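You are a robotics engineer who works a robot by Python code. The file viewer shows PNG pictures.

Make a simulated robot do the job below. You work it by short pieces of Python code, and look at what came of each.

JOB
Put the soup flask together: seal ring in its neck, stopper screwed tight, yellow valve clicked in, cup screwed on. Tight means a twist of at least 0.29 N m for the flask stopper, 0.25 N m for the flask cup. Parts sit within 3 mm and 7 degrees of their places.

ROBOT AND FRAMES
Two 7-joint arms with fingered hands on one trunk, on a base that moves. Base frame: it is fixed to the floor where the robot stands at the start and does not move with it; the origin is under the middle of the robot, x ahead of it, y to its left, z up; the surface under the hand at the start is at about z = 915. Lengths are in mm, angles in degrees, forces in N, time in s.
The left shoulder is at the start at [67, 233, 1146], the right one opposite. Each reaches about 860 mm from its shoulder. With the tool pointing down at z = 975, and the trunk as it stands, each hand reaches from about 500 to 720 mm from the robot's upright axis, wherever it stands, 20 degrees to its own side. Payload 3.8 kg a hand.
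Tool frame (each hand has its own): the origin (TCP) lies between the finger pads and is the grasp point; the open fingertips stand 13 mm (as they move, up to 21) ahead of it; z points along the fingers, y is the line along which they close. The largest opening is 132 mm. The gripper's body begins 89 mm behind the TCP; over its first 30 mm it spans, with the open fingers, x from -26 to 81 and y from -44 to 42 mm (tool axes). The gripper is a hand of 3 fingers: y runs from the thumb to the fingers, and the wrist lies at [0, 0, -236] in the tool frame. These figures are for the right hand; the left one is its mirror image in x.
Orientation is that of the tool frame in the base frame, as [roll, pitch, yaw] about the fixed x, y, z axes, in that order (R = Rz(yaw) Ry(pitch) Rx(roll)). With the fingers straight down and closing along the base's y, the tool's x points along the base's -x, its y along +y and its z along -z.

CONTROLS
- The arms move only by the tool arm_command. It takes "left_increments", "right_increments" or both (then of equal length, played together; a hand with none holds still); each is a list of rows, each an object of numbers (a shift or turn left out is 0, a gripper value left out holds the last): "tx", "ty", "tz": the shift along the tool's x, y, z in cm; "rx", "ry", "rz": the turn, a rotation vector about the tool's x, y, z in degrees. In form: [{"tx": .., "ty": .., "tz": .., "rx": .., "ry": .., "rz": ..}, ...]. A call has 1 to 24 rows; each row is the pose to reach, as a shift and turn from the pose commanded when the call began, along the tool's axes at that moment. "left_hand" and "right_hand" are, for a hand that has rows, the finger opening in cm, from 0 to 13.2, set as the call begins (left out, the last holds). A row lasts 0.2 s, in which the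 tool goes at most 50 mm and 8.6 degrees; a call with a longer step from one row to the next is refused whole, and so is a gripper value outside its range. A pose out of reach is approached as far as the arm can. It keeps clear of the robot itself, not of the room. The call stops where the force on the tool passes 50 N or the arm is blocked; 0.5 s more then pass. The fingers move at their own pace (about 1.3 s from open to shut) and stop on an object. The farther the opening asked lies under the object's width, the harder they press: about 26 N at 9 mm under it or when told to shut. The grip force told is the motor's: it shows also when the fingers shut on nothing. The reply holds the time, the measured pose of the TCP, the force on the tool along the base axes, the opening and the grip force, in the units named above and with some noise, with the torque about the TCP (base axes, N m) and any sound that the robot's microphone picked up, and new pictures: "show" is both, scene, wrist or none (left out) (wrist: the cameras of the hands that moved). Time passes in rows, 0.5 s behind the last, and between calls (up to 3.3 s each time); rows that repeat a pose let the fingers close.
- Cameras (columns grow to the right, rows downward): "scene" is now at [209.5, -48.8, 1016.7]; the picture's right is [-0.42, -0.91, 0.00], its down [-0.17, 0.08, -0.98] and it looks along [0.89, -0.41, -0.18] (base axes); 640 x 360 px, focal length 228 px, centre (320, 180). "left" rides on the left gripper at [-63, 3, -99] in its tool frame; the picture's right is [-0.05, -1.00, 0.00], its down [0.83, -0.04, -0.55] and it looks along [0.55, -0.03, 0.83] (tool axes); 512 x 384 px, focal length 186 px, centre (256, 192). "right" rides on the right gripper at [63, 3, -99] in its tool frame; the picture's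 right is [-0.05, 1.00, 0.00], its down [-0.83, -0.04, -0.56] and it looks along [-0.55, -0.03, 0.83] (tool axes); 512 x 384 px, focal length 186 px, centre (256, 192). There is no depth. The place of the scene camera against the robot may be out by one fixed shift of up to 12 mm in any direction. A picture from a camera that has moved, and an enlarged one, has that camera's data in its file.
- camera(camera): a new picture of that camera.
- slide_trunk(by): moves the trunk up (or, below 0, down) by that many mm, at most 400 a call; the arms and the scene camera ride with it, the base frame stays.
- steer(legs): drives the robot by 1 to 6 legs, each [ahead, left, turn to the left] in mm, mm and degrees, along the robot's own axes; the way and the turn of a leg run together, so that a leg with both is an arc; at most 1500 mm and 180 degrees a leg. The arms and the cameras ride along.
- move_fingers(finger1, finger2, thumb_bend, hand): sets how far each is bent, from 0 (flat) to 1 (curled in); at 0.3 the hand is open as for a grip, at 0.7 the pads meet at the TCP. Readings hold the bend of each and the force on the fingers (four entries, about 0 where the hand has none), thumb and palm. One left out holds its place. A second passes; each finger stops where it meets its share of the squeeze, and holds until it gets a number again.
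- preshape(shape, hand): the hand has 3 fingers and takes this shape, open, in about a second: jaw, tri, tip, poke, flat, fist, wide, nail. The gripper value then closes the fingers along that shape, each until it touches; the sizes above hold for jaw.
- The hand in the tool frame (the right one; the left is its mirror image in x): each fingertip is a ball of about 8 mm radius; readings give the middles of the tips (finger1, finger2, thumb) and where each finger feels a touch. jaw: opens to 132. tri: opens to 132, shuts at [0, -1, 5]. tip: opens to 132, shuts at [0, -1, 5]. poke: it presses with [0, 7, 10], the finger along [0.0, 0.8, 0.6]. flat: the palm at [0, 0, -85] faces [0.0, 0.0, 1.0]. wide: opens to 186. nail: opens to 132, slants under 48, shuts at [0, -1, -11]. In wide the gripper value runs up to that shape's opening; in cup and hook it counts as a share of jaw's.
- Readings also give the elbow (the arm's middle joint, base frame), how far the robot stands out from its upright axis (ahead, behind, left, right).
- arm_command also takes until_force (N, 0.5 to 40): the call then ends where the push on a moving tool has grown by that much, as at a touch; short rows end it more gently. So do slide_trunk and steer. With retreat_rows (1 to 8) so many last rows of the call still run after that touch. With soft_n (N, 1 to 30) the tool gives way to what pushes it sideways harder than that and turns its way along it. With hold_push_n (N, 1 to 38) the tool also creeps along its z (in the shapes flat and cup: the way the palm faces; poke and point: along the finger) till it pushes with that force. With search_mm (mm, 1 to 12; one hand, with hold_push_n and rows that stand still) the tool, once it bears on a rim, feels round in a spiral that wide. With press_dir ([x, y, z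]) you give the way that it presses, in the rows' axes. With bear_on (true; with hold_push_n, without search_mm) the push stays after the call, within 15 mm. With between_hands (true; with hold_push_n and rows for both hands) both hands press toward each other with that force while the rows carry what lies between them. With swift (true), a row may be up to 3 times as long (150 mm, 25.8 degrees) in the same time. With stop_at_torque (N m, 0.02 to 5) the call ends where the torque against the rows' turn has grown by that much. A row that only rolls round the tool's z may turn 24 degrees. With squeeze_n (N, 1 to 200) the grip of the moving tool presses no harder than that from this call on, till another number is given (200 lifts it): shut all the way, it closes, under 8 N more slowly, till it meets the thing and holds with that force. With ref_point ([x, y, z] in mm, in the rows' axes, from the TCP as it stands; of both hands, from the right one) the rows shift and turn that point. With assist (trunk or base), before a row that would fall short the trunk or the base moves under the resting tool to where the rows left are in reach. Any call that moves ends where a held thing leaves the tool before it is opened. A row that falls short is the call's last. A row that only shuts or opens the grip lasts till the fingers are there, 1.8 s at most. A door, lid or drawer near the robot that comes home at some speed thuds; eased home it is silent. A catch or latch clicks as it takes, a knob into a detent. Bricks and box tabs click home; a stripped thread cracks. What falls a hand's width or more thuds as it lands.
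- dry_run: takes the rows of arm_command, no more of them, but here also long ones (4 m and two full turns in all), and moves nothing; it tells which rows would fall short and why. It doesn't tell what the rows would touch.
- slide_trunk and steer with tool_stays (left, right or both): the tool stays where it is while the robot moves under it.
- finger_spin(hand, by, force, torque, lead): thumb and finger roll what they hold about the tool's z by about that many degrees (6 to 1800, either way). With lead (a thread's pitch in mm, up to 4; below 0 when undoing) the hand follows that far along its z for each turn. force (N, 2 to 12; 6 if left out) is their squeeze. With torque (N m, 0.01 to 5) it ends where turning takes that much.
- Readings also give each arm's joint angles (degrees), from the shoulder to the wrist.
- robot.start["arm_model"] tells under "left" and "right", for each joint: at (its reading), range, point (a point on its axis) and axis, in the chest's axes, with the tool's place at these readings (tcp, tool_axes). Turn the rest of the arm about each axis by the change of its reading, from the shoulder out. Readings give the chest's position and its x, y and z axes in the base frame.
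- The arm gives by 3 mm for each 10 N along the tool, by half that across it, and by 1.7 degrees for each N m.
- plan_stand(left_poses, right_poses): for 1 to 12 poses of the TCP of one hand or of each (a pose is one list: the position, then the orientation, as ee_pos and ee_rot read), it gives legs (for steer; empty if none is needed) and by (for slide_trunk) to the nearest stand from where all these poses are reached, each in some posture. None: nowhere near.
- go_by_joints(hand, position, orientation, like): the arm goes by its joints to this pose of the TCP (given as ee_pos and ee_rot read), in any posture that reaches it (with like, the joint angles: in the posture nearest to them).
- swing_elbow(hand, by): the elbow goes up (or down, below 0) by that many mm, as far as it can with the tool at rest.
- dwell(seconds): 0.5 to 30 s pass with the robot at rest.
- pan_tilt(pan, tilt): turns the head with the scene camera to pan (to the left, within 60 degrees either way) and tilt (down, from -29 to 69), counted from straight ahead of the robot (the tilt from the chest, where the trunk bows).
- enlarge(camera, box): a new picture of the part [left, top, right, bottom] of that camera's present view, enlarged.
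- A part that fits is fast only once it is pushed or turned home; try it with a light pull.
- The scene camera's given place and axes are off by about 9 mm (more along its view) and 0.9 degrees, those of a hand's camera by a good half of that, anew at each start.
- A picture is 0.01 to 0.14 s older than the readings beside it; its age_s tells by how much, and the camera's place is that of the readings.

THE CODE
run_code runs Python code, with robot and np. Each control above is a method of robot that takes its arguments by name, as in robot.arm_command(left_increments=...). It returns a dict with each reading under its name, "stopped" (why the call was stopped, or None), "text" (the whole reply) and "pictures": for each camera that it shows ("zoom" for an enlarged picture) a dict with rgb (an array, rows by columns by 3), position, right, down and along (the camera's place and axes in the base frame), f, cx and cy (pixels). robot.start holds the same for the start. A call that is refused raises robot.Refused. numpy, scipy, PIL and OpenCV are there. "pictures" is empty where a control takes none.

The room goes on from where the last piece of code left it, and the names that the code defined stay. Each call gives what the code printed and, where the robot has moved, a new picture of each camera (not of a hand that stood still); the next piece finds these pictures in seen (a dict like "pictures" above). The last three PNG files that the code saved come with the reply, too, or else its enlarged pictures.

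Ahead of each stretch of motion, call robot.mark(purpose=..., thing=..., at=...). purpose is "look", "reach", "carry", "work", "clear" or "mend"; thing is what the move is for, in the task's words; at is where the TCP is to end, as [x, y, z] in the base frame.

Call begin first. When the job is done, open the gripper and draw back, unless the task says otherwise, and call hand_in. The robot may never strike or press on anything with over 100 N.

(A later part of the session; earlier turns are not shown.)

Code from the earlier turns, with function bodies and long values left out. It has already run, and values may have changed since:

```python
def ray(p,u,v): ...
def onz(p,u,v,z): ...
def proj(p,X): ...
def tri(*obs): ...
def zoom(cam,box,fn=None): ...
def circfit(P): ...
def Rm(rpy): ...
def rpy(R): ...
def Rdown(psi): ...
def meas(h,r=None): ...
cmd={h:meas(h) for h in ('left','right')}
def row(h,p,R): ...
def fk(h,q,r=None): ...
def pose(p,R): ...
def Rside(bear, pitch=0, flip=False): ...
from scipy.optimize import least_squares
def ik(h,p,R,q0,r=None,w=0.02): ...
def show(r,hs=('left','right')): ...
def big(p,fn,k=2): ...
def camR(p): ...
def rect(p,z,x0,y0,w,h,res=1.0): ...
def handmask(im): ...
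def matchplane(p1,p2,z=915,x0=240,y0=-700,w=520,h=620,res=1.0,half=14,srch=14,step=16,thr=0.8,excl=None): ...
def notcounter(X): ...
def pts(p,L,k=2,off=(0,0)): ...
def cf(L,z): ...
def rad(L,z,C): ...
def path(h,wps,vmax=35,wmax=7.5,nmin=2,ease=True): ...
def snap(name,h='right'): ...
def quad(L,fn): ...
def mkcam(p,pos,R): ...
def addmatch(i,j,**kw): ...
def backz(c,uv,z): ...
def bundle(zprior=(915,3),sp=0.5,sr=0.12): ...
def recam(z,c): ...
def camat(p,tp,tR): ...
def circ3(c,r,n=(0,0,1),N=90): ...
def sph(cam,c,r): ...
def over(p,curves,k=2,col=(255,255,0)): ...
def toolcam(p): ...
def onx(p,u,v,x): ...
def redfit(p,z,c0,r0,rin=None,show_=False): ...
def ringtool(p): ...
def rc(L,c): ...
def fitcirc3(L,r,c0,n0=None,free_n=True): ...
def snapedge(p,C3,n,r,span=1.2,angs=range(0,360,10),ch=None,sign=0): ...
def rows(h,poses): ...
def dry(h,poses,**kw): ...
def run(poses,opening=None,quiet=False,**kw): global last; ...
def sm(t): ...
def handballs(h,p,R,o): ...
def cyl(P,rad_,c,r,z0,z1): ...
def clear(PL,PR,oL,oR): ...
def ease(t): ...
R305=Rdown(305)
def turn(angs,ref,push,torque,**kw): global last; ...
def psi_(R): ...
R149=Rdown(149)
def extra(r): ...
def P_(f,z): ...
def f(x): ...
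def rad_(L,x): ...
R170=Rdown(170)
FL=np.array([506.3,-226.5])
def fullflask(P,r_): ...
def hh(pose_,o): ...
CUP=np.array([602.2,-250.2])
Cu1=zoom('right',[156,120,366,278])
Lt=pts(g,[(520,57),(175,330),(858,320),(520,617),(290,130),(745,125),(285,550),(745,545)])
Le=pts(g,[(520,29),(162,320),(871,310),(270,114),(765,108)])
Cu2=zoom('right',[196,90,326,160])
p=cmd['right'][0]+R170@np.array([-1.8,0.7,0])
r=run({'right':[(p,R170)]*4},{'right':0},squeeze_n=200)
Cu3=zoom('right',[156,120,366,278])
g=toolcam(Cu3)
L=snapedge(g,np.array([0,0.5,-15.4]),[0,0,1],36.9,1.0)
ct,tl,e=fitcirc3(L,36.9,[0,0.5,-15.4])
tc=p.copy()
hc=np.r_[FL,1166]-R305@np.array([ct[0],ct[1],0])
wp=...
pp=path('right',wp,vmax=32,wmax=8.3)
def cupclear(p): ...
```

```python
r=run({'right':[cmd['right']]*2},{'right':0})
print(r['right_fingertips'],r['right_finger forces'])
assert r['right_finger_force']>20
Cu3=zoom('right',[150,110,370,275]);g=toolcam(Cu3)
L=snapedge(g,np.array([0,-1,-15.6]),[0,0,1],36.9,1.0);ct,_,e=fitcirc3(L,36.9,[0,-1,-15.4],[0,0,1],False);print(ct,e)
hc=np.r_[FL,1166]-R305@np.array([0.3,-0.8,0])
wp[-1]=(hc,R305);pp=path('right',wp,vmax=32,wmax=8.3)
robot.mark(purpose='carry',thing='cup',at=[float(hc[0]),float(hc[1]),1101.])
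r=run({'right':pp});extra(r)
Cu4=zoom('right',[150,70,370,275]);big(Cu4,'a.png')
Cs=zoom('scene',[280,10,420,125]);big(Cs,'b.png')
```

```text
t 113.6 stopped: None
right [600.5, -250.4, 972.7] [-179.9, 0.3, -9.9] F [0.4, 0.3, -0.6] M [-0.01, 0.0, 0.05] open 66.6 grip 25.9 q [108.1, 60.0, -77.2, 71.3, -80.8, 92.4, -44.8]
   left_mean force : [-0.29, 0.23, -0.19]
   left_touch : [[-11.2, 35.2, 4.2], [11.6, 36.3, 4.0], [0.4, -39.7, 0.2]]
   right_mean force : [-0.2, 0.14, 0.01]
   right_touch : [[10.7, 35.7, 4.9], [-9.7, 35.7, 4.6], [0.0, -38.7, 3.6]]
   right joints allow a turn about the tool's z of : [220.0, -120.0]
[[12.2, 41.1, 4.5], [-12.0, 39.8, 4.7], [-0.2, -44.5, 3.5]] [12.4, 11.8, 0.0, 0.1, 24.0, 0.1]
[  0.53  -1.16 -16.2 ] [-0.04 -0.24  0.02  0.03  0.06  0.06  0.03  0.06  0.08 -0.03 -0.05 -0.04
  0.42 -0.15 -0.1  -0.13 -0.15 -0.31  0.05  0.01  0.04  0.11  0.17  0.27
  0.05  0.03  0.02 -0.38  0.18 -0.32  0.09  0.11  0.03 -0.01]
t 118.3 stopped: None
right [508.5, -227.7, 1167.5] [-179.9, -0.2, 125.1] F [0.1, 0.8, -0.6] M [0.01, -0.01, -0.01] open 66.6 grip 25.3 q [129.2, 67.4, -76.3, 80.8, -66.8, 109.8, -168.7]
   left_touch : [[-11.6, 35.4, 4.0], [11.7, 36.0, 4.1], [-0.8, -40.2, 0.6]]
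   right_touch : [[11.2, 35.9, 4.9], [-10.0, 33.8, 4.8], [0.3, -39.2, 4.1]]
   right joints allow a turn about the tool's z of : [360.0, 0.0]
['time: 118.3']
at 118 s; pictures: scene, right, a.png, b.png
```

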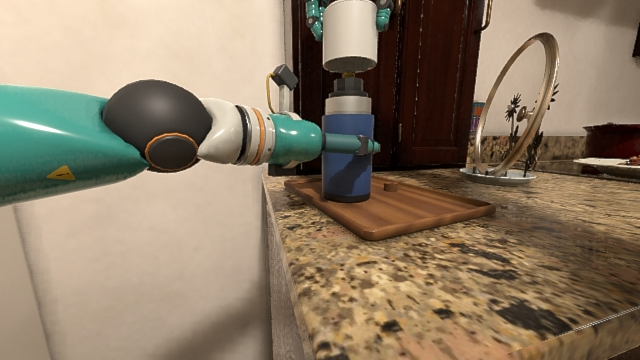

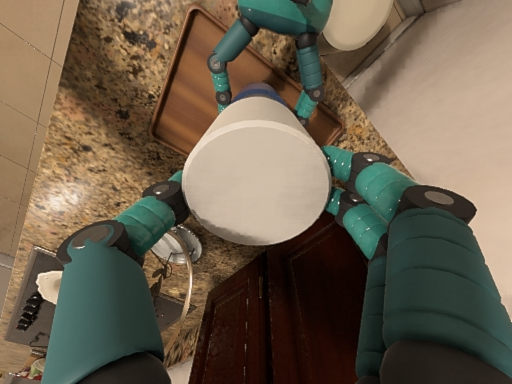

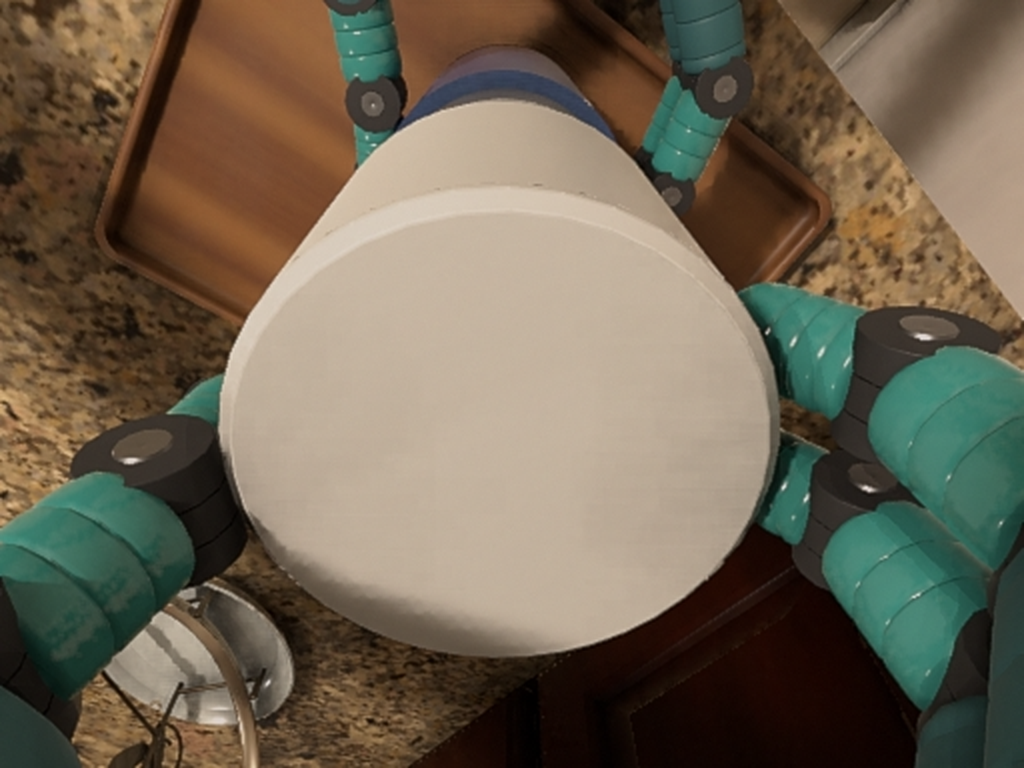

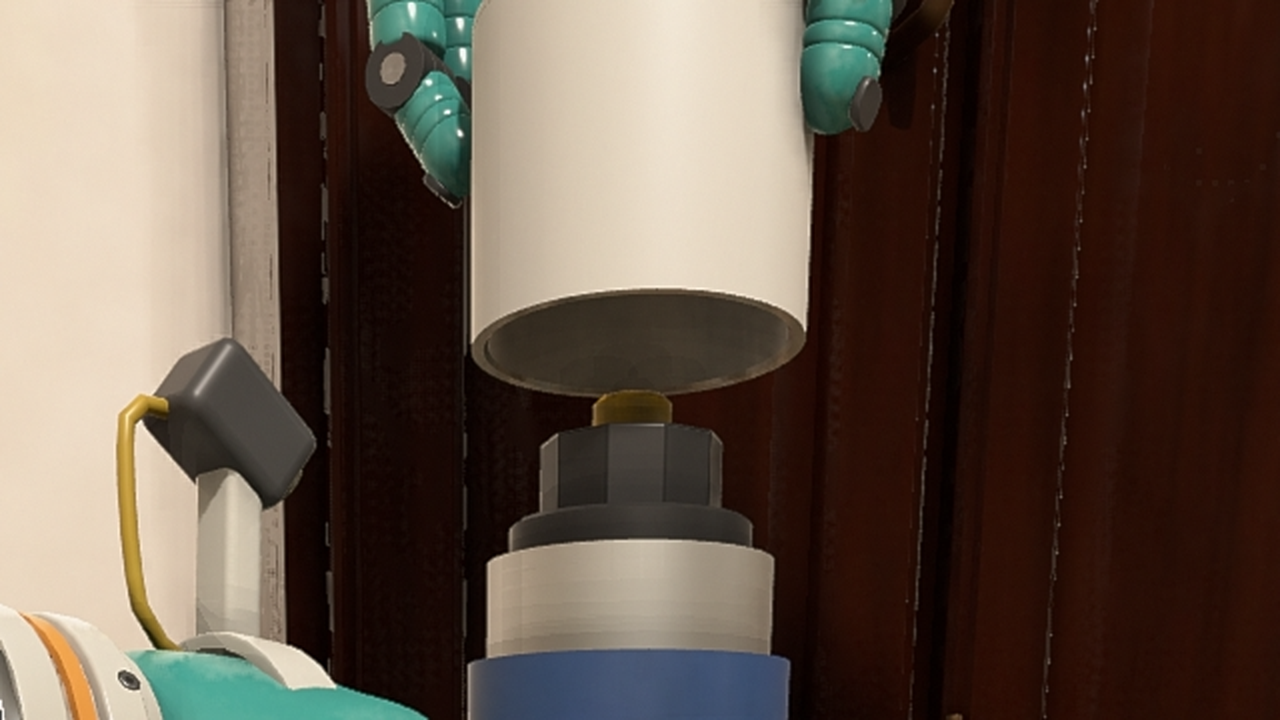

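```python
Cu5=zoom('right',[215,72,305,140]);big(Cu5,'a.png');g=toolcam(Cu5);g4=toolcam(Cu4);tp_,tR=meas('right')
zb=tp_[2]-0.8-(972.7-0.6-920.5)   # cup's lower edge
zt_b=(972.7-0.6-920.5);zt_s=tp_[2]-0.8-1044.6
def fitxy(L,z,r,c0=(0,0)):
    P=np.array([onz(p,u,v,z)[:2] for p,u,v in L]);o=least_squares(lambda c:np.linalg.norm(P-c,axis=1)-r,c0);return o.x.round(2),o.fun.round(2)
cb,e=fitxy(pts(g4,[(505,99),(405,125),(612,135),(450,106),(560,108)]),zt_b,38.4);print('cup bottom',cb,e)
cs,e=fitxy(pts(g4,[(505,70),(420,103),(592,106),(455,79),(555,80)]),zt_s,38.7);print('shoulder',cs,e)
L=snapedge(g,np.r_[cb,zt_b],[0,0,1],38.4,0.9,range(-44,45,4));cb,e=fitxy(L,zt_b,38.4);print('cup bottom',cb,e)
L=snapedge(g,np.r_[cs,zt_s],[0,0,1],38.7,0.9,range(-52,53,4));cs,e=fitxy(L,zt_s,38.7);print('shoulder',cs,e, (tp_+tR@np.r_[cs,zt_s]).round(1))
print('needed, base',tR@np.r_[cs-cb,0], 'scene right comp',(tR@np.r_[cs-cb,0])@Cs['right'])
over(g,[circ3(np.r_[cb,zt_b],38.4,N=200),circ3(np.r_[cs,zt_s],38.7,N=200)]).save('a.png')
Lz=zoom('left',[170,0,390,165]);big(Lz,'b.png')
```

```text
cup bottom [ 2.32 -0.94] [-0.14  0.15  0.12 -0.06 -0.03]
shoulder [ 0.87 -0.15] [-0.1  -0.13 -0.07  0.19  0.09]
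cup bottom [ 1.9  -1.39] [ 0.03 -0.05 -0.04 -0.09 -0.07 -0.09 -0.08 -0.08 -0.13 -0.09  0.09  0.24
  0.33  0.33  0.27 -0.01 -0.17 -0.06 -0.11 -0.07 -0.12 -0.08 -0.11]
shoulder [ 0.81 -0.28] [-0.07 -0.06  0.04 -0.13  0.3   0.02 -0.   -0.05 -0.01 -0.03  0.04 -0.04
  0.03  0.01  0.02 -0.12 -0.09 -0.02 -0.1  -0.16 -0.12  0.79  0.22 -0.08
 -0.22 -0.19] [ 507.4 -227.  1045.4]
needed, base [ 1.53489282 -0.25351737 -0.00574211] scene right comp -0.4066627490964532
at 118 s; pictures: a.png, b.png
```

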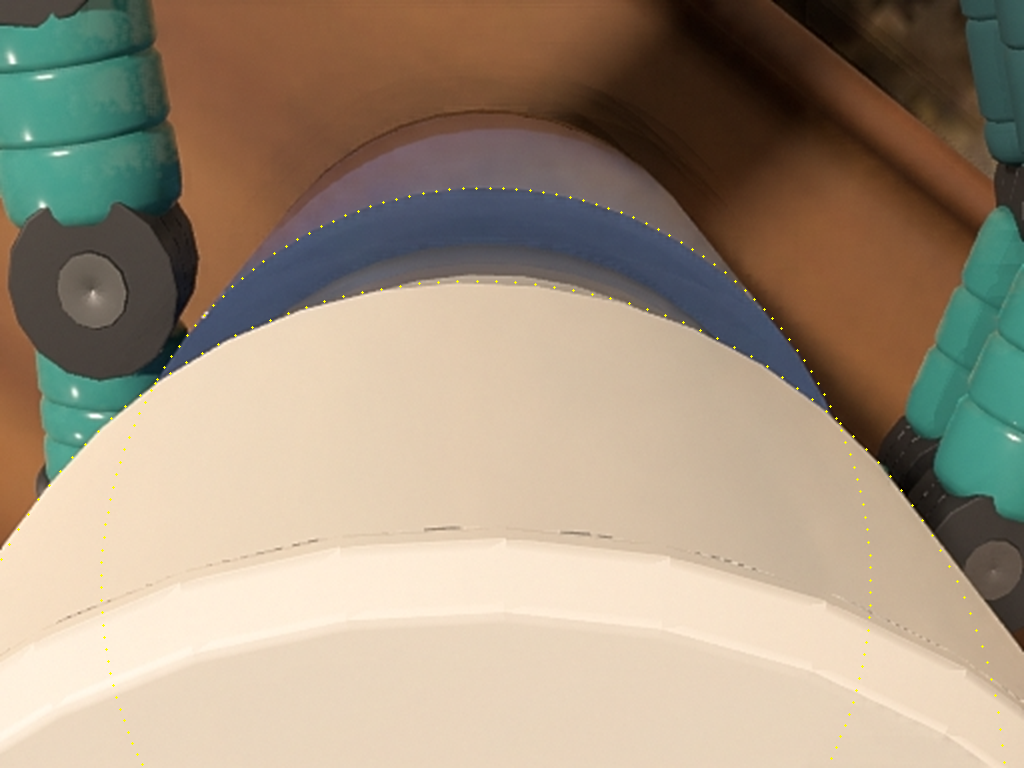

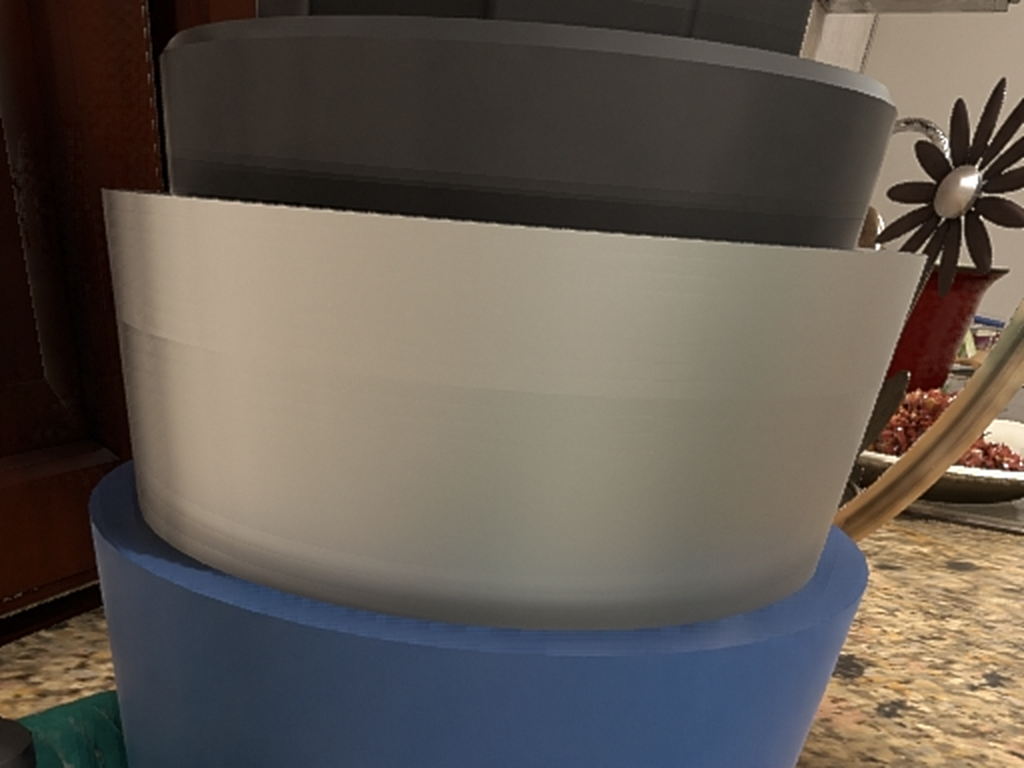

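```python
p=cmd['right'][0]+[1.4,0.5,0];z0=meas('right')[0][2]
dzs=[5,15,25,35,42,47,52,56,59,61,62.5,64,65.5,67,68.5,70,71.5,73,74.5,76]
pp=[(p+[0,0,-dz],R305) for dz in dzs]
r=run({'right':pp},until_force=5);extra(r);show(r,('left',))
print('down',z0-meas('right')[0][2])
Cs=zoom('scene',[295,50,405,130]);big(Cs,'a.png')
Lz=zoom('left',[160,0,400,180]);big(Lz,'b.png')
```

```text
t 123.0 stopped: stopped in row 18 (right hand): the force on the tool changed by as much as was asked; the commanded pose now lies on the row's line, as far along as the tool got
right [508.0, -225.8, 1100.8] [-179.9, -0.2, 125.0] F [0.2, -0.1, 0.9] M [0.01, -0.07, -0.02] open 66.5 grip 25.9 q [122.7, 70.1, -77.8, 89.8, -68.9, 101.4, -166.2]
   left_touch : [[-10.6, 35.1, 4.0], [11.9, 35.9, 3.5], [-0.3, -40.0, 0.7]]
   right_touch : [[10.9, 36.1, 4.5], [-10.5, 34.0, 5.1], [0.5, -38.8, 3.6]]
   right joints allow a turn about the tool's z of : [350.0, 0.0]
   stopped in row 18 (right hand) : the force on the tool changed by as much as was asked; the commanded pose now lies on the row's line, as far along as the tool got
['time: 123.0', "stopped in row 18 (right hand): the force on the tool changed by as much as was asked; the commanded pose now lies on the row's line, as far along as the tool got"]
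t 123.0 stopped: stopped in row 18 (right hand): the force on the tool changed by as much as was asked; the commanded pose now lies on the row's line, as far along as the tool got
left [507.2, -225.2, 1001.3] [-177.3, 85.0, 112.3] F [0.9, 0.7, 0.0] M [0.03, 0.0, 0.0] open 66.8 grip 26.0 q [77.6, 27.2, -60.0, 98.1, -151.0, 16.7, -55.7]
   left_touch : [[-10.6, 35.1, 4.0], [11.9, 35.9, 3.5], [-0.3, -40.0, 0.7]]
   right_touch : [[10.9, 36.1, 4.5], [-10.5, 34.0, 5.1], [0.5, -38.8, 3.6]]
   right joints allow a turn about the tool's z of : [350.0, 0.0]
   stopped in row 18 (right hand) : the force on the tool changed by as much as was asked; the commanded pose now lies on the row's line, as far along as the tool got
down 66.70000000000005
at 123 s; pictures: scene, right, a.png, b.png
```

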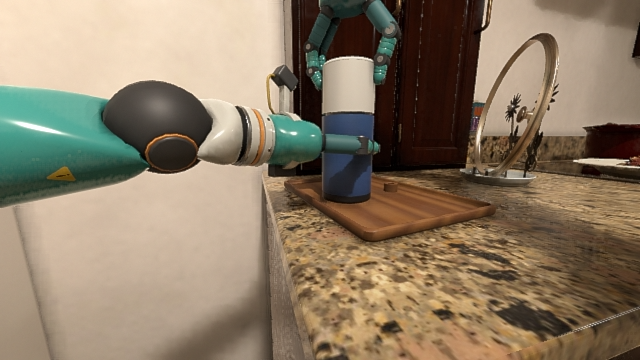

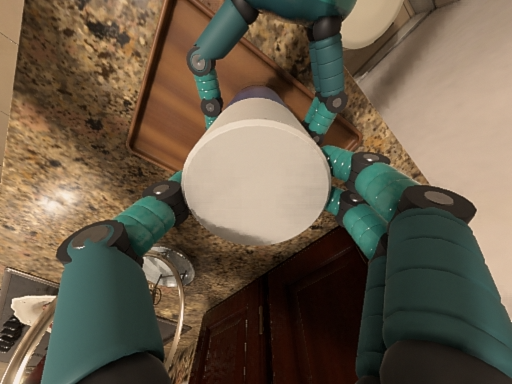

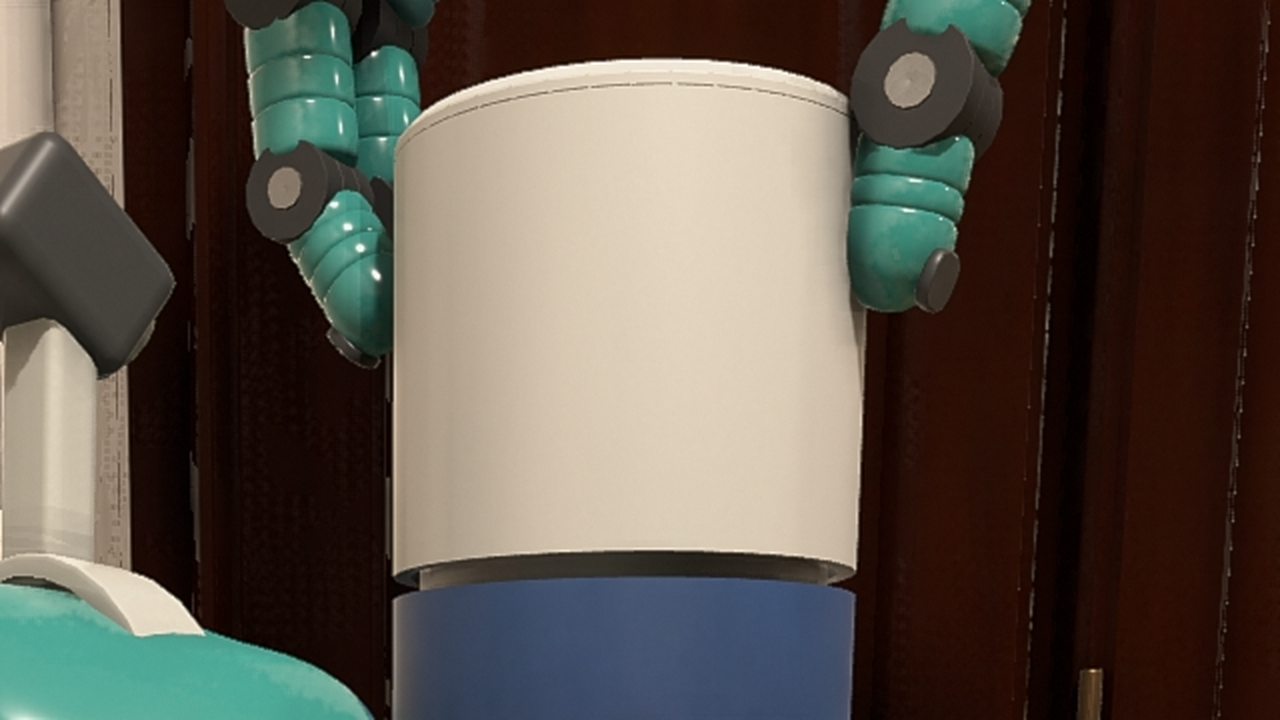

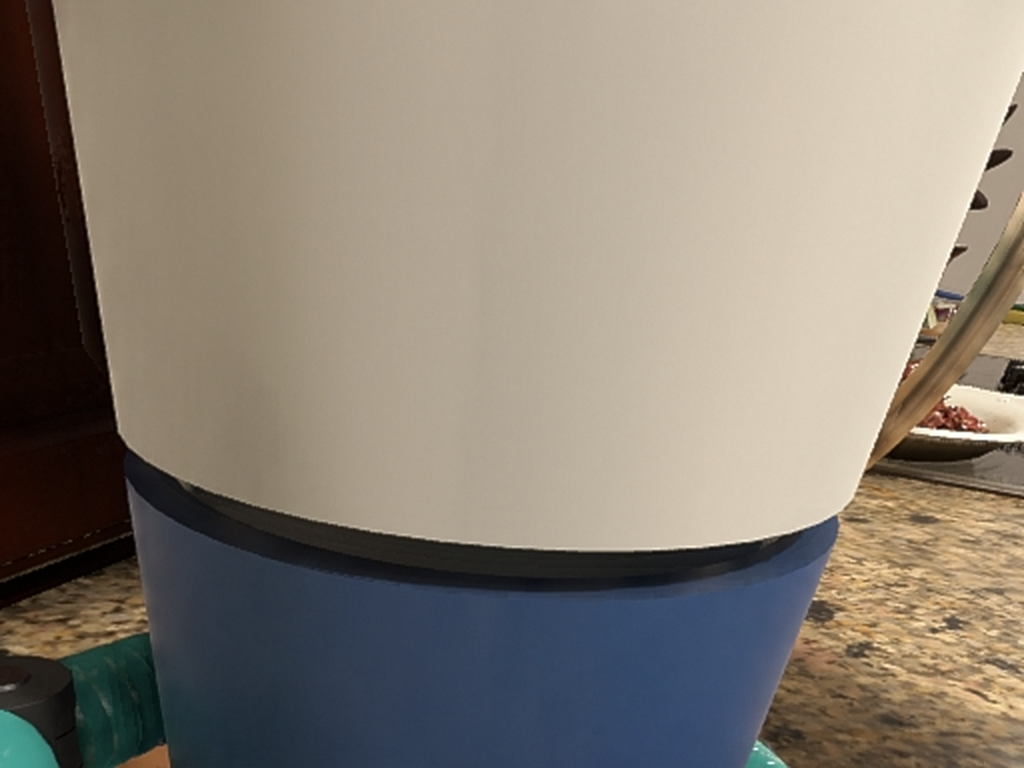

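```python
robot.mark(purpose='work',thing='cup',at=[507.,-226.,1097.])
angs=np.cumsum([8]+[16]*16+[13,11,10,10,9,8,7]);print(angs[-1])
r=turn(angs,[0.6,-1.2,0],5,0.16);extra(r)
print(psi_(meas('right')[1]))
Cs=zoom('scene',[295,50,405,130]);big(Cs,'a.png')
Lz=zoom('left',[160,0,400,180]);big(Lz,'b.png')
```

```text
332
t 128.2 stopped: None
left [508.2, -225.4, 1001.2] [-177.5, 84.9, 112.1] F [0.9, -1.7, -0.6] M [0.02, 0.02, -0.09] open 66.8 grip 26.0 q [77.8, 27.2, -60.1, 97.9, -150.9, 16.5, -55.7]
right [509.9, -226.8, 1097.7] [179.7, -0.5, 153.2] F [-1.8, 1.4, 2.8] M [-0.03, 0.04, 0.04] open 66.5 grip 26.7 q [136.9, 70.3, -99.8, 89.9, -60.6, 91.7, 161.2]
   left_touch : [[-10.6, 34.9, 4.3], [12.8, 36.1, 4.3], [0.3, -39.9, 0.3]]
   right_touch : [[11.0, 35.8, 4.7], [-10.2, 34.3, 5.2], [0.5, -38.6, 4.5]]
   right joints allow a turn about the tool's z of : [10.0, -340.0]
['time: 128.2']
-26.802617984572258
at 128 s; pictures: scene, right, a.png, b.png
```

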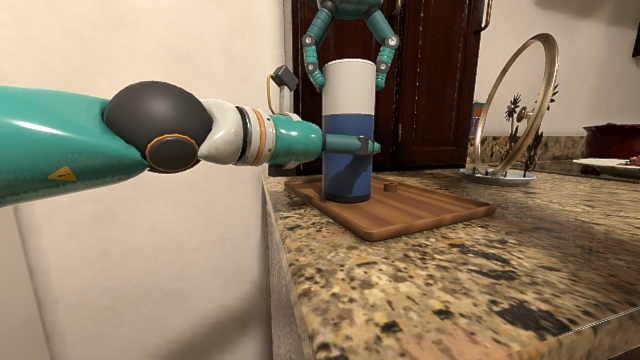

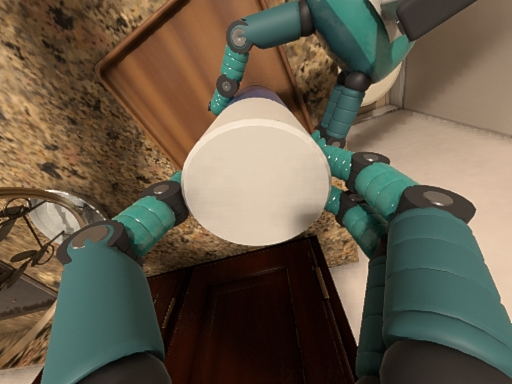

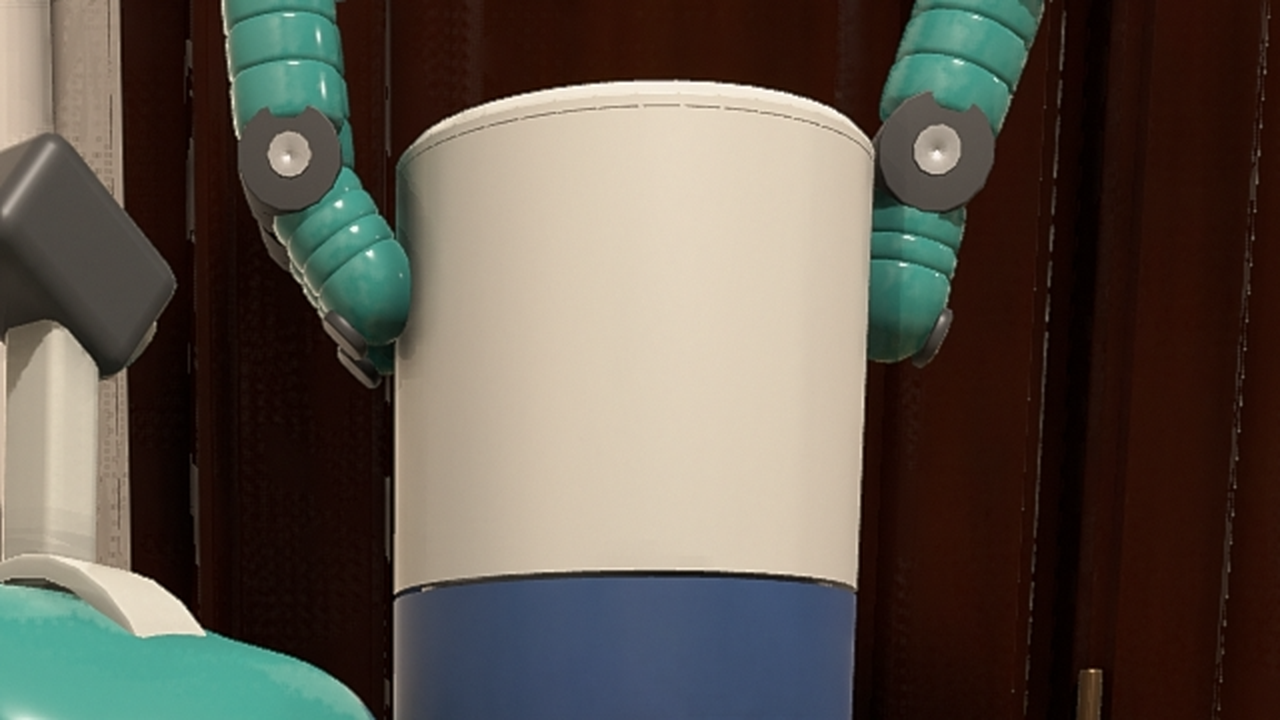

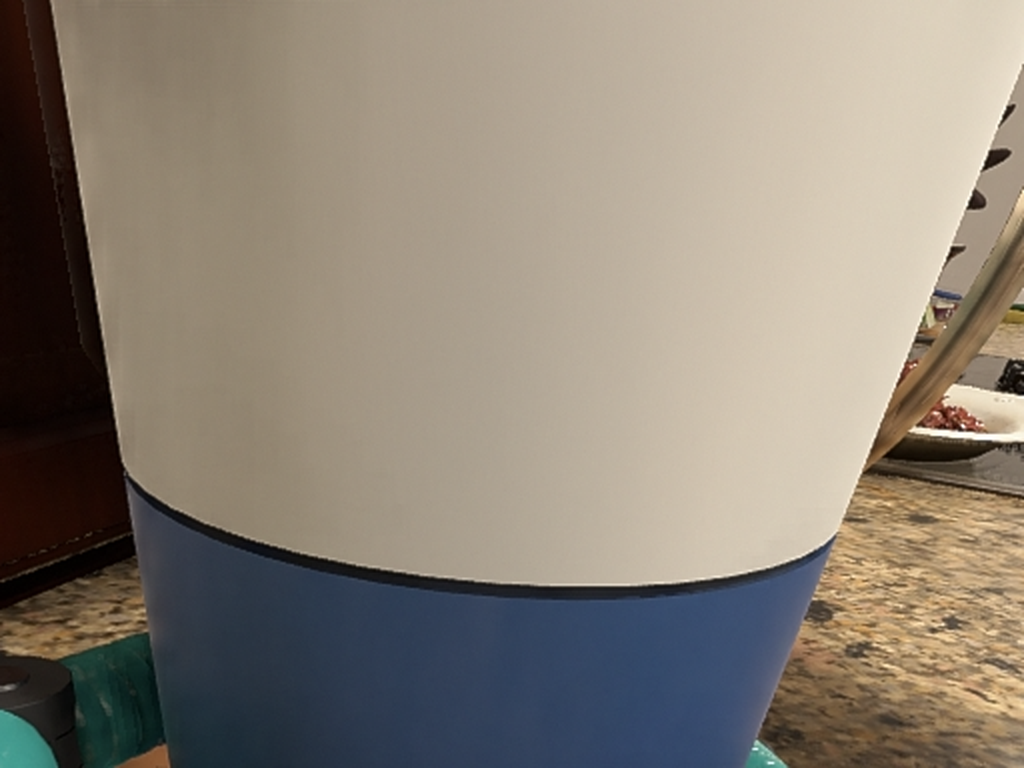

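```python
r=robot.arm_command(right_increments=[{'tz':-0.1},{'tz':-0.15},{'tz':-0.15}],right_hand=8.8);last=r;show(r,('right',))
assert r['right_finger_force']<3 and 'right_touch' not in r
r=turn(-np.cumsum([12]+[23]*7+[10]),[0.4,-1.2,0],None,None)
Cu6=zoom('right',[150,110,370,275]);g=toolcam(Cu6)
L=snapedge(g,np.array([0.5,-1.2,-16.2]),[0,0,1],36.9,1.2);ct,_,e=fitcirc3(L,36.9,[0,-1,-16],[0,0,1],False);print(ct,e)
over(g,[circ3(ct,36.9)]).save('a.png')
```

```text
t 129.2 stopped: None
right [509.7, -226.8, 1097.9] [179.6, -0.5, 153.3] F [0.1, -0.3, 0.8] M [0.01, -0.01, -0.02] open 83.4 grip 0.0 q [136.9, 70.4, -99.8, 90.0, -60.6, 91.7, 161.2]
   left_touch : [[-10.9, 34.8, 4.1], [12.2, 35.4, 5.0], [0.3, -40.7, 0.0]]
   right joints allow a turn about the tool's z of : [10.0, -340.0]
t 131.4 stopped: None
left [508.2, -225.1, 1001.2] [-177.7, 85.1, 112.0] F [0.1, -0.7, 0.8] M [0.03, 0.05, 0.0] open 66.8 grip 26.0 q [77.7, 27.2, -60.0, 98.1, -151.0, 16.7, -55.7]
right [506.3, -227.9, 1097.7] [-180.0, 0.1, -23.6] F [-0.2, -0.2, -0.1] M [-0.02, -0.03, 0.01] open 84.5 grip 0.1 q [123.3, 70.9, -79.0, 90.8, -68.6, 100.6, -17.4]
   left_touch : [[-11.3, 35.1, 4.3], [12.0, 36.3, 4.1], [-0.2, -40.1, 0.3]]
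   right joints allow a turn about the tool's z of : [190.0, -150.0]
[ -0.11  -1.58 -16.81] [-0.2   0.78 -0.25 -0.36  0.02  0.09 -0.1  -0.81  0.35  0.4   0.4  -0.04
 -0.41 -0.85  0.67  0.41 -0.19]
at 131 s; pictures: scene, right, a.png
```

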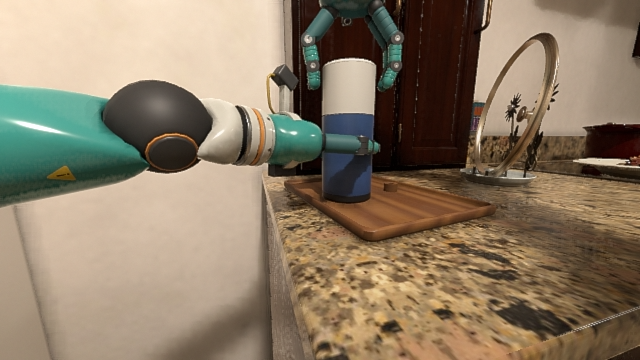

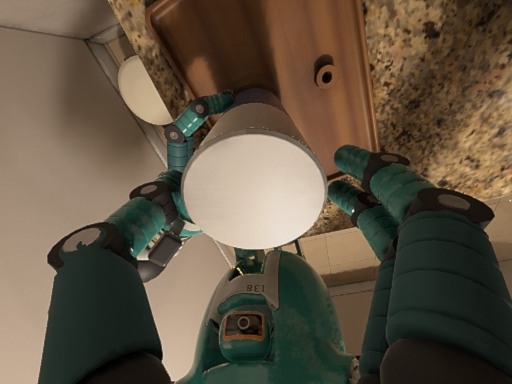

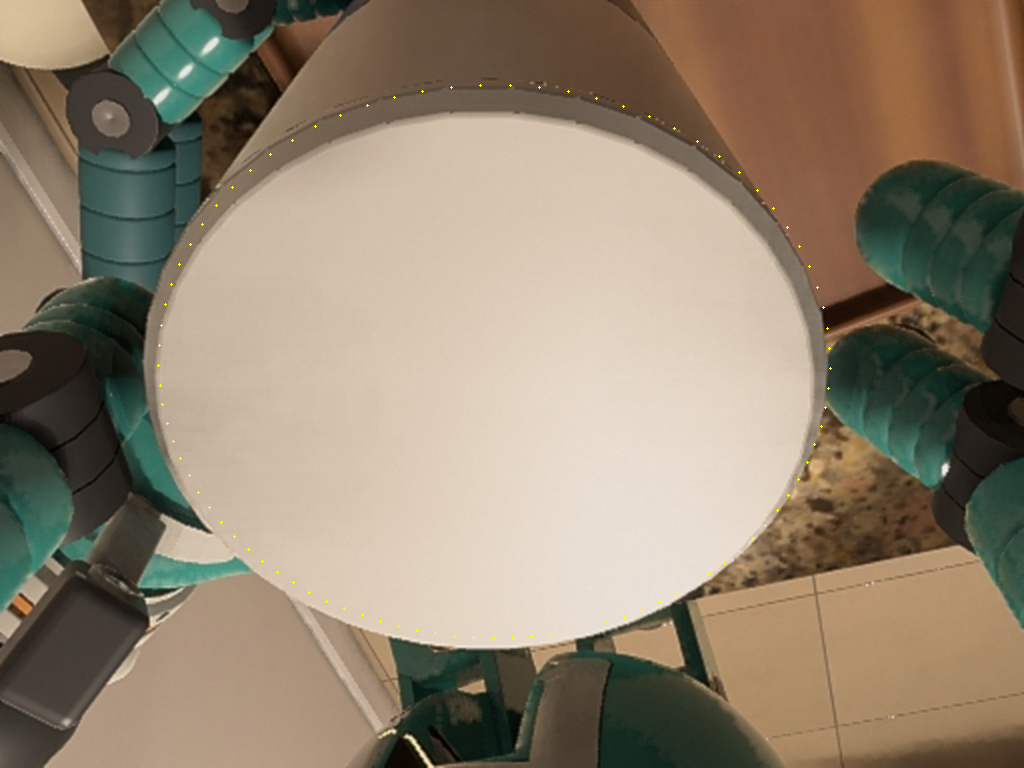

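```python
ct,_,e=fitcirc3(pts(g,[(490,113),(158,375),(812,370),(487,648)]),36.7,[0,-1,-16],[0,0,1],False);print(ct,e)
L=snapedge(g,ct,[0,0,1],36.7,0.5);ct,_,e=fitcirc3(L,36.7,ct,[0,0,1],False);print(ct,np.abs(e).max())
g3=toolcam(Cu3);c3,_,e=fitcirc3(snapedge(g3,np.array([0.53,-1.16,-16.2]),[0,0,1],36.9,0.5),36.7,[0,-1,-16],[0,0,1],False);print('when gripped',c3)
d=np.clip(ct[:2]-c3[:2],-4,4);print(d)
r=robot.arm_command(right_increments=[{'tx':float(d[0]/10),'ty':float(d[1]/10)}]*7,right_hand=0);last=r;show(r)
assert r['right_finger_force']>20
r=turn(np.cumsum([4]+[8]*9+[5]*14),[0.5,-1.2,0],4,0.18);extra(r)
print(psi_(meas('right')[1]))
Cs=zoom('scene',[295,50,405,130]);big(Cs,'a.png')
Lz=zoom('left',[160,0,400,180]);big(Lz,'b.png')
```

```text
[ -2.54  -2.72 -16.53] [ 0.11 -0.09 -0.09  0.07]
[ -2.3   -2.75 -16.89] 0.35
when gripped [  0.86  -1.19 -16.61]
[-3.16 -1.56]
t 133.0 stopped: None
left [508.3, -224.9, 1001.2] [-177.5, 85.0, 112.3] F [-0.4, 1.1, -0.1] M [-0.02, 0.01, 0.0] open 67.1 grip 26.3 q [77.7, 27.2, -60.0, 98.1, -151.0, 16.7, -55.7]
right [504.3, -225.8, 1096.9] [180.0, 0.1, -23.8] F [-0.5, -1.1, 0.0] M [-0.02, 0.02, 0.01] open 67.0 grip 25.9 q [123.4, 70.7, -79.0, 91.2, -68.5, 100.5, -16.7]
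   left_mean force : [0.3, 0.09, -0.05]
   left_touch : [[-10.8, 35.0, 3.8], [11.6, 36.2, 3.2], [0.1, -40.5, -0.7]]
   right_mean force : [-0.38, -0.76, 0.1]
   right_touch : [[10.2, 36.3, 5.3], [-10.5, 35.1, 5.7], [0.5, -39.5, 4.2]]
   right joints allow a turn about the tool's z of : [190.0, -160.0]
t 136.8 stopped: stopped in row 17 (right hand): the torque grew by the amount asked; the commanded pose is now the measured one
left [508.2, -224.8, 998.7] [-177.9, 85.0, 111.6] F [-0.4, 0.1, 0.1] M [-0.02, 0.0, 0.14] open 67.1 grip 26.3 q [77.7, 27.3, -60.0, 98.2, -150.9, 16.7, -55.7]
right [503.9, -223.9, 1095.5] [-180.0, 0.2, -126.4] F [0.4, 0.2, 0.0] M [0.03, -0.03, -0.17] open 66.7 grip 26.0 q [127.6, 70.9, -85.3, 91.5, -66.3, 97.4, 85.0]
   left_touch : [[-10.7, 35.0, 3.7], [11.0, 34.5, 3.7], [-0.1, -39.6, 0.2]]
   right_touch : [[9.7, 35.9, 4.6], [-10.0, 34.3, 5.7], [-0.3, -39.6, 4.4]]
   right joints allow a turn about the tool's z of : [90.0, -260.0]
   stopped in row 17 (right hand) : the torque grew by the amount asked; the commanded pose is now the measured one
['time: 136.8', 'stopped in row 17 (right hand): the torque grew by the amount asked; the commanded pose is now the measured one']
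53.599999999999994
at 137 s; pictures: scene, right, a.png, b.png
```

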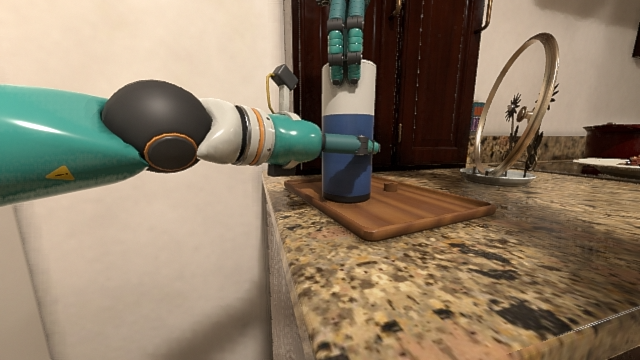

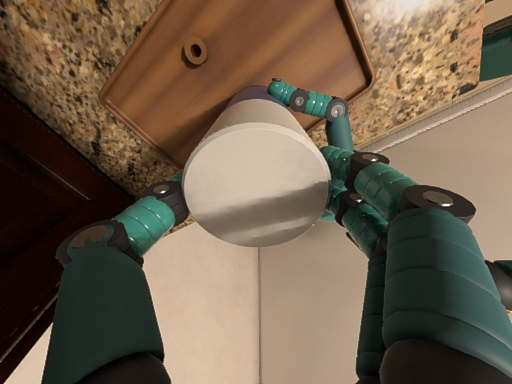

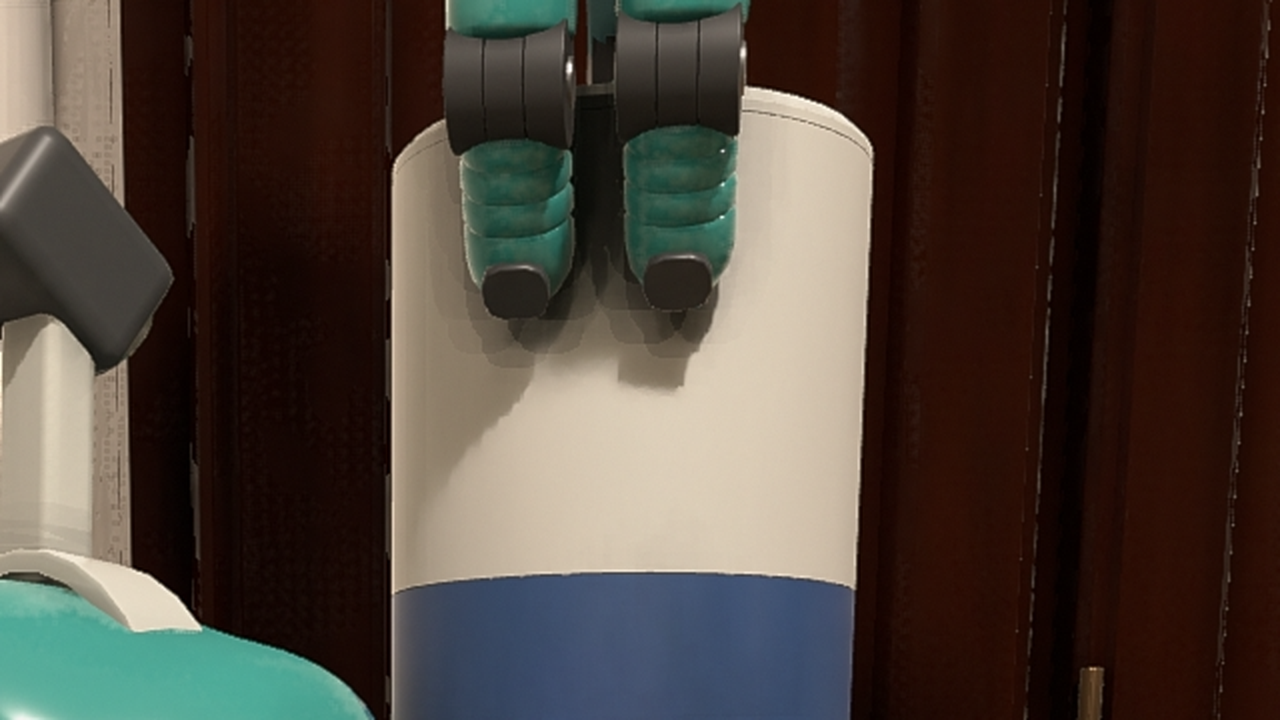

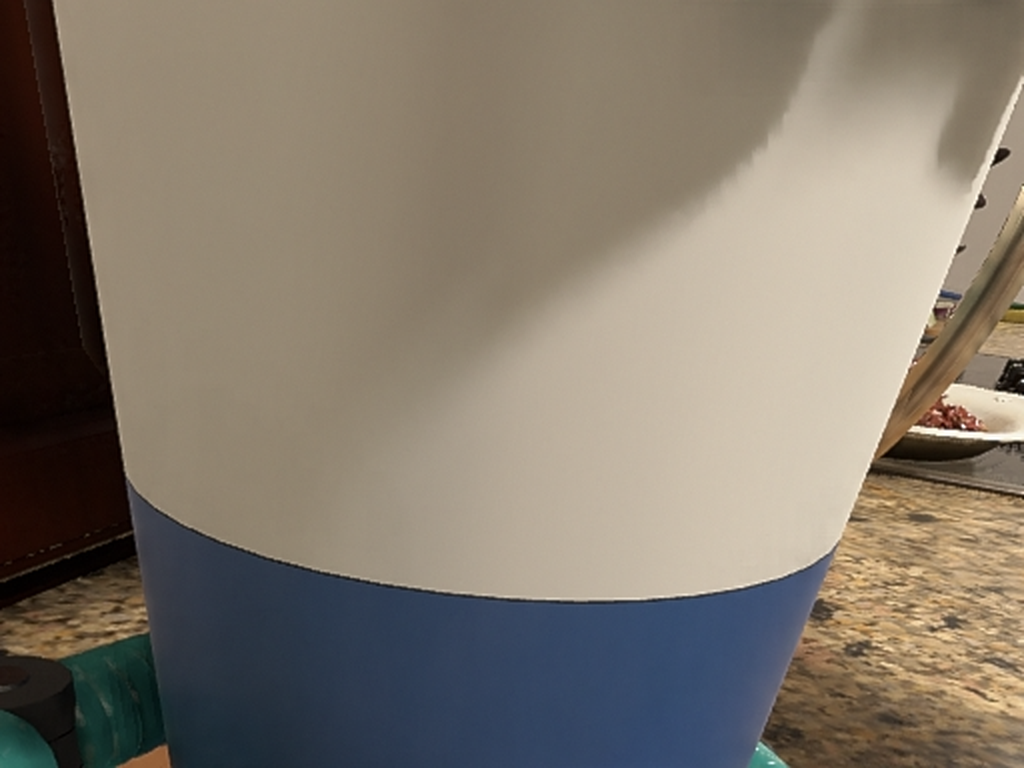

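```python
step=7.0
for i in range(4):
    r=turn(np.linspace(0,step,5)[1:],[0.5,-1.2,0],3,0.7 if i==0 else 0.35);extra(r)
    T=(r['right_moment'][2]-r['left_moment'][2])/2;print('held torque',T,'psi',psi_(meas('right')[1]))
    if T>=0.35 or r['stopped']: break
    step=float(np.clip((0.41-T)/0.035,2,7))
Cs=zoom('scene',[295,50,405,130]);big(Cs,'a.png')
```

```text
t 137.9 stopped: None
left [507.7, -224.8, 998.7] [-177.4, 85.0, 111.5] F [0.6, 0.1, -0.9] M [0.03, 0.0, -0.35] open 66.9 grip 25.7 q [78.4, 27.7, -60.8, 97.9, -150.1, 15.6, -55.7]
right [503.6, -223.6, 1095.3] [179.9, 0.3, -132.6] F [0.9, -1.0, 2.8] M [-0.04, 0.02, 0.33] open 66.7 grip 26.2 q [127.8, 71.1, -85.7, 91.7, -66.2, 97.0, 91.2]
   left_touch : [[-11.3, 36.0, 3.4], [12.4, 35.8, 4.3], [0.0, -40.1, -0.2]]
   right_touch : [[9.9, 35.0, 5.5], [-9.7, 34.2, 4.9], [0.5, -39.0, 3.7]]
   right joints allow a turn about the tool's z of : [80.0, -270.0]
['time: 137.9']
held torque 0.33999999999999997 psi 47.40052359691481
t 138.9 stopped: None
left [507.0, -224.3, 1000.7] [-177.6, 85.0, 111.4] F [1.5, 1.1, 0.9] M [0.04, -0.01, -0.31] open 66.9 grip 26.2 q [78.5, 27.8, -61.0, 97.8, -149.9, 15.4, -55.7]
right [503.6, -223.6, 1095.3] [180.0, 0.3, -134.2] F [-0.1, -1.7, 2.5] M [-0.03, 0.03, 0.36] open 66.7 grip 26.0 q [127.9, 71.1, -85.8, 91.7, -66.1, 96.9, 92.9]
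   left_touch : [[-11.2, 35.5, 4.0], [11.7, 36.0, 3.9], [0.0, -40.4, -0.1]]
   right_touch : [[10.2, 35.1, 5.0], [-9.9, 33.3, 4.6], [0.4, -38.8, 4.0]]
   right joints allow a turn about the tool's z of : [80.0, -270.0]
['time: 138.9']
held torque 0.33499999999999996 psi 45.80000000000001
t 140.1 stopped: None
left [507.1, -224.4, 1000.7] [-177.6, 85.0, 111.3] F [0.0, 0.7, -0.3] M [-0.01, 0.01, -0.43] open 66.9 grip 26.2 q [78.6, 27.9, -61.1, 97.8, -149.8, 15.3, -55.7]
right [503.9, -223.7, 1095.3] [-180.0, 0.3, -136.4] F [-2.0, 0.1, 2.6] M [-0.03, 0.03, 0.42] open 66.6 grip 26.0 q [128.0, 71.0, -86.0, 91.6, -66.1, 96.9, 94.9]
   left_touch : [[-10.8, 35.4, 3.7], [11.9, 36.4, 3.3], [-0.1, -40.4, 0.3]]
   right_touch : [[10.0, 35.3, 4.5], [-9.9, 33.9, 5.0], [0.4, -39.0, 3.4]]
   right joints allow a turn about the tool's z of : [80.0, -270.0]
['time: 140.1']
held torque 0.425 psi 43.599999999999994
at 140 s; pictures: scene, right, a.png
```

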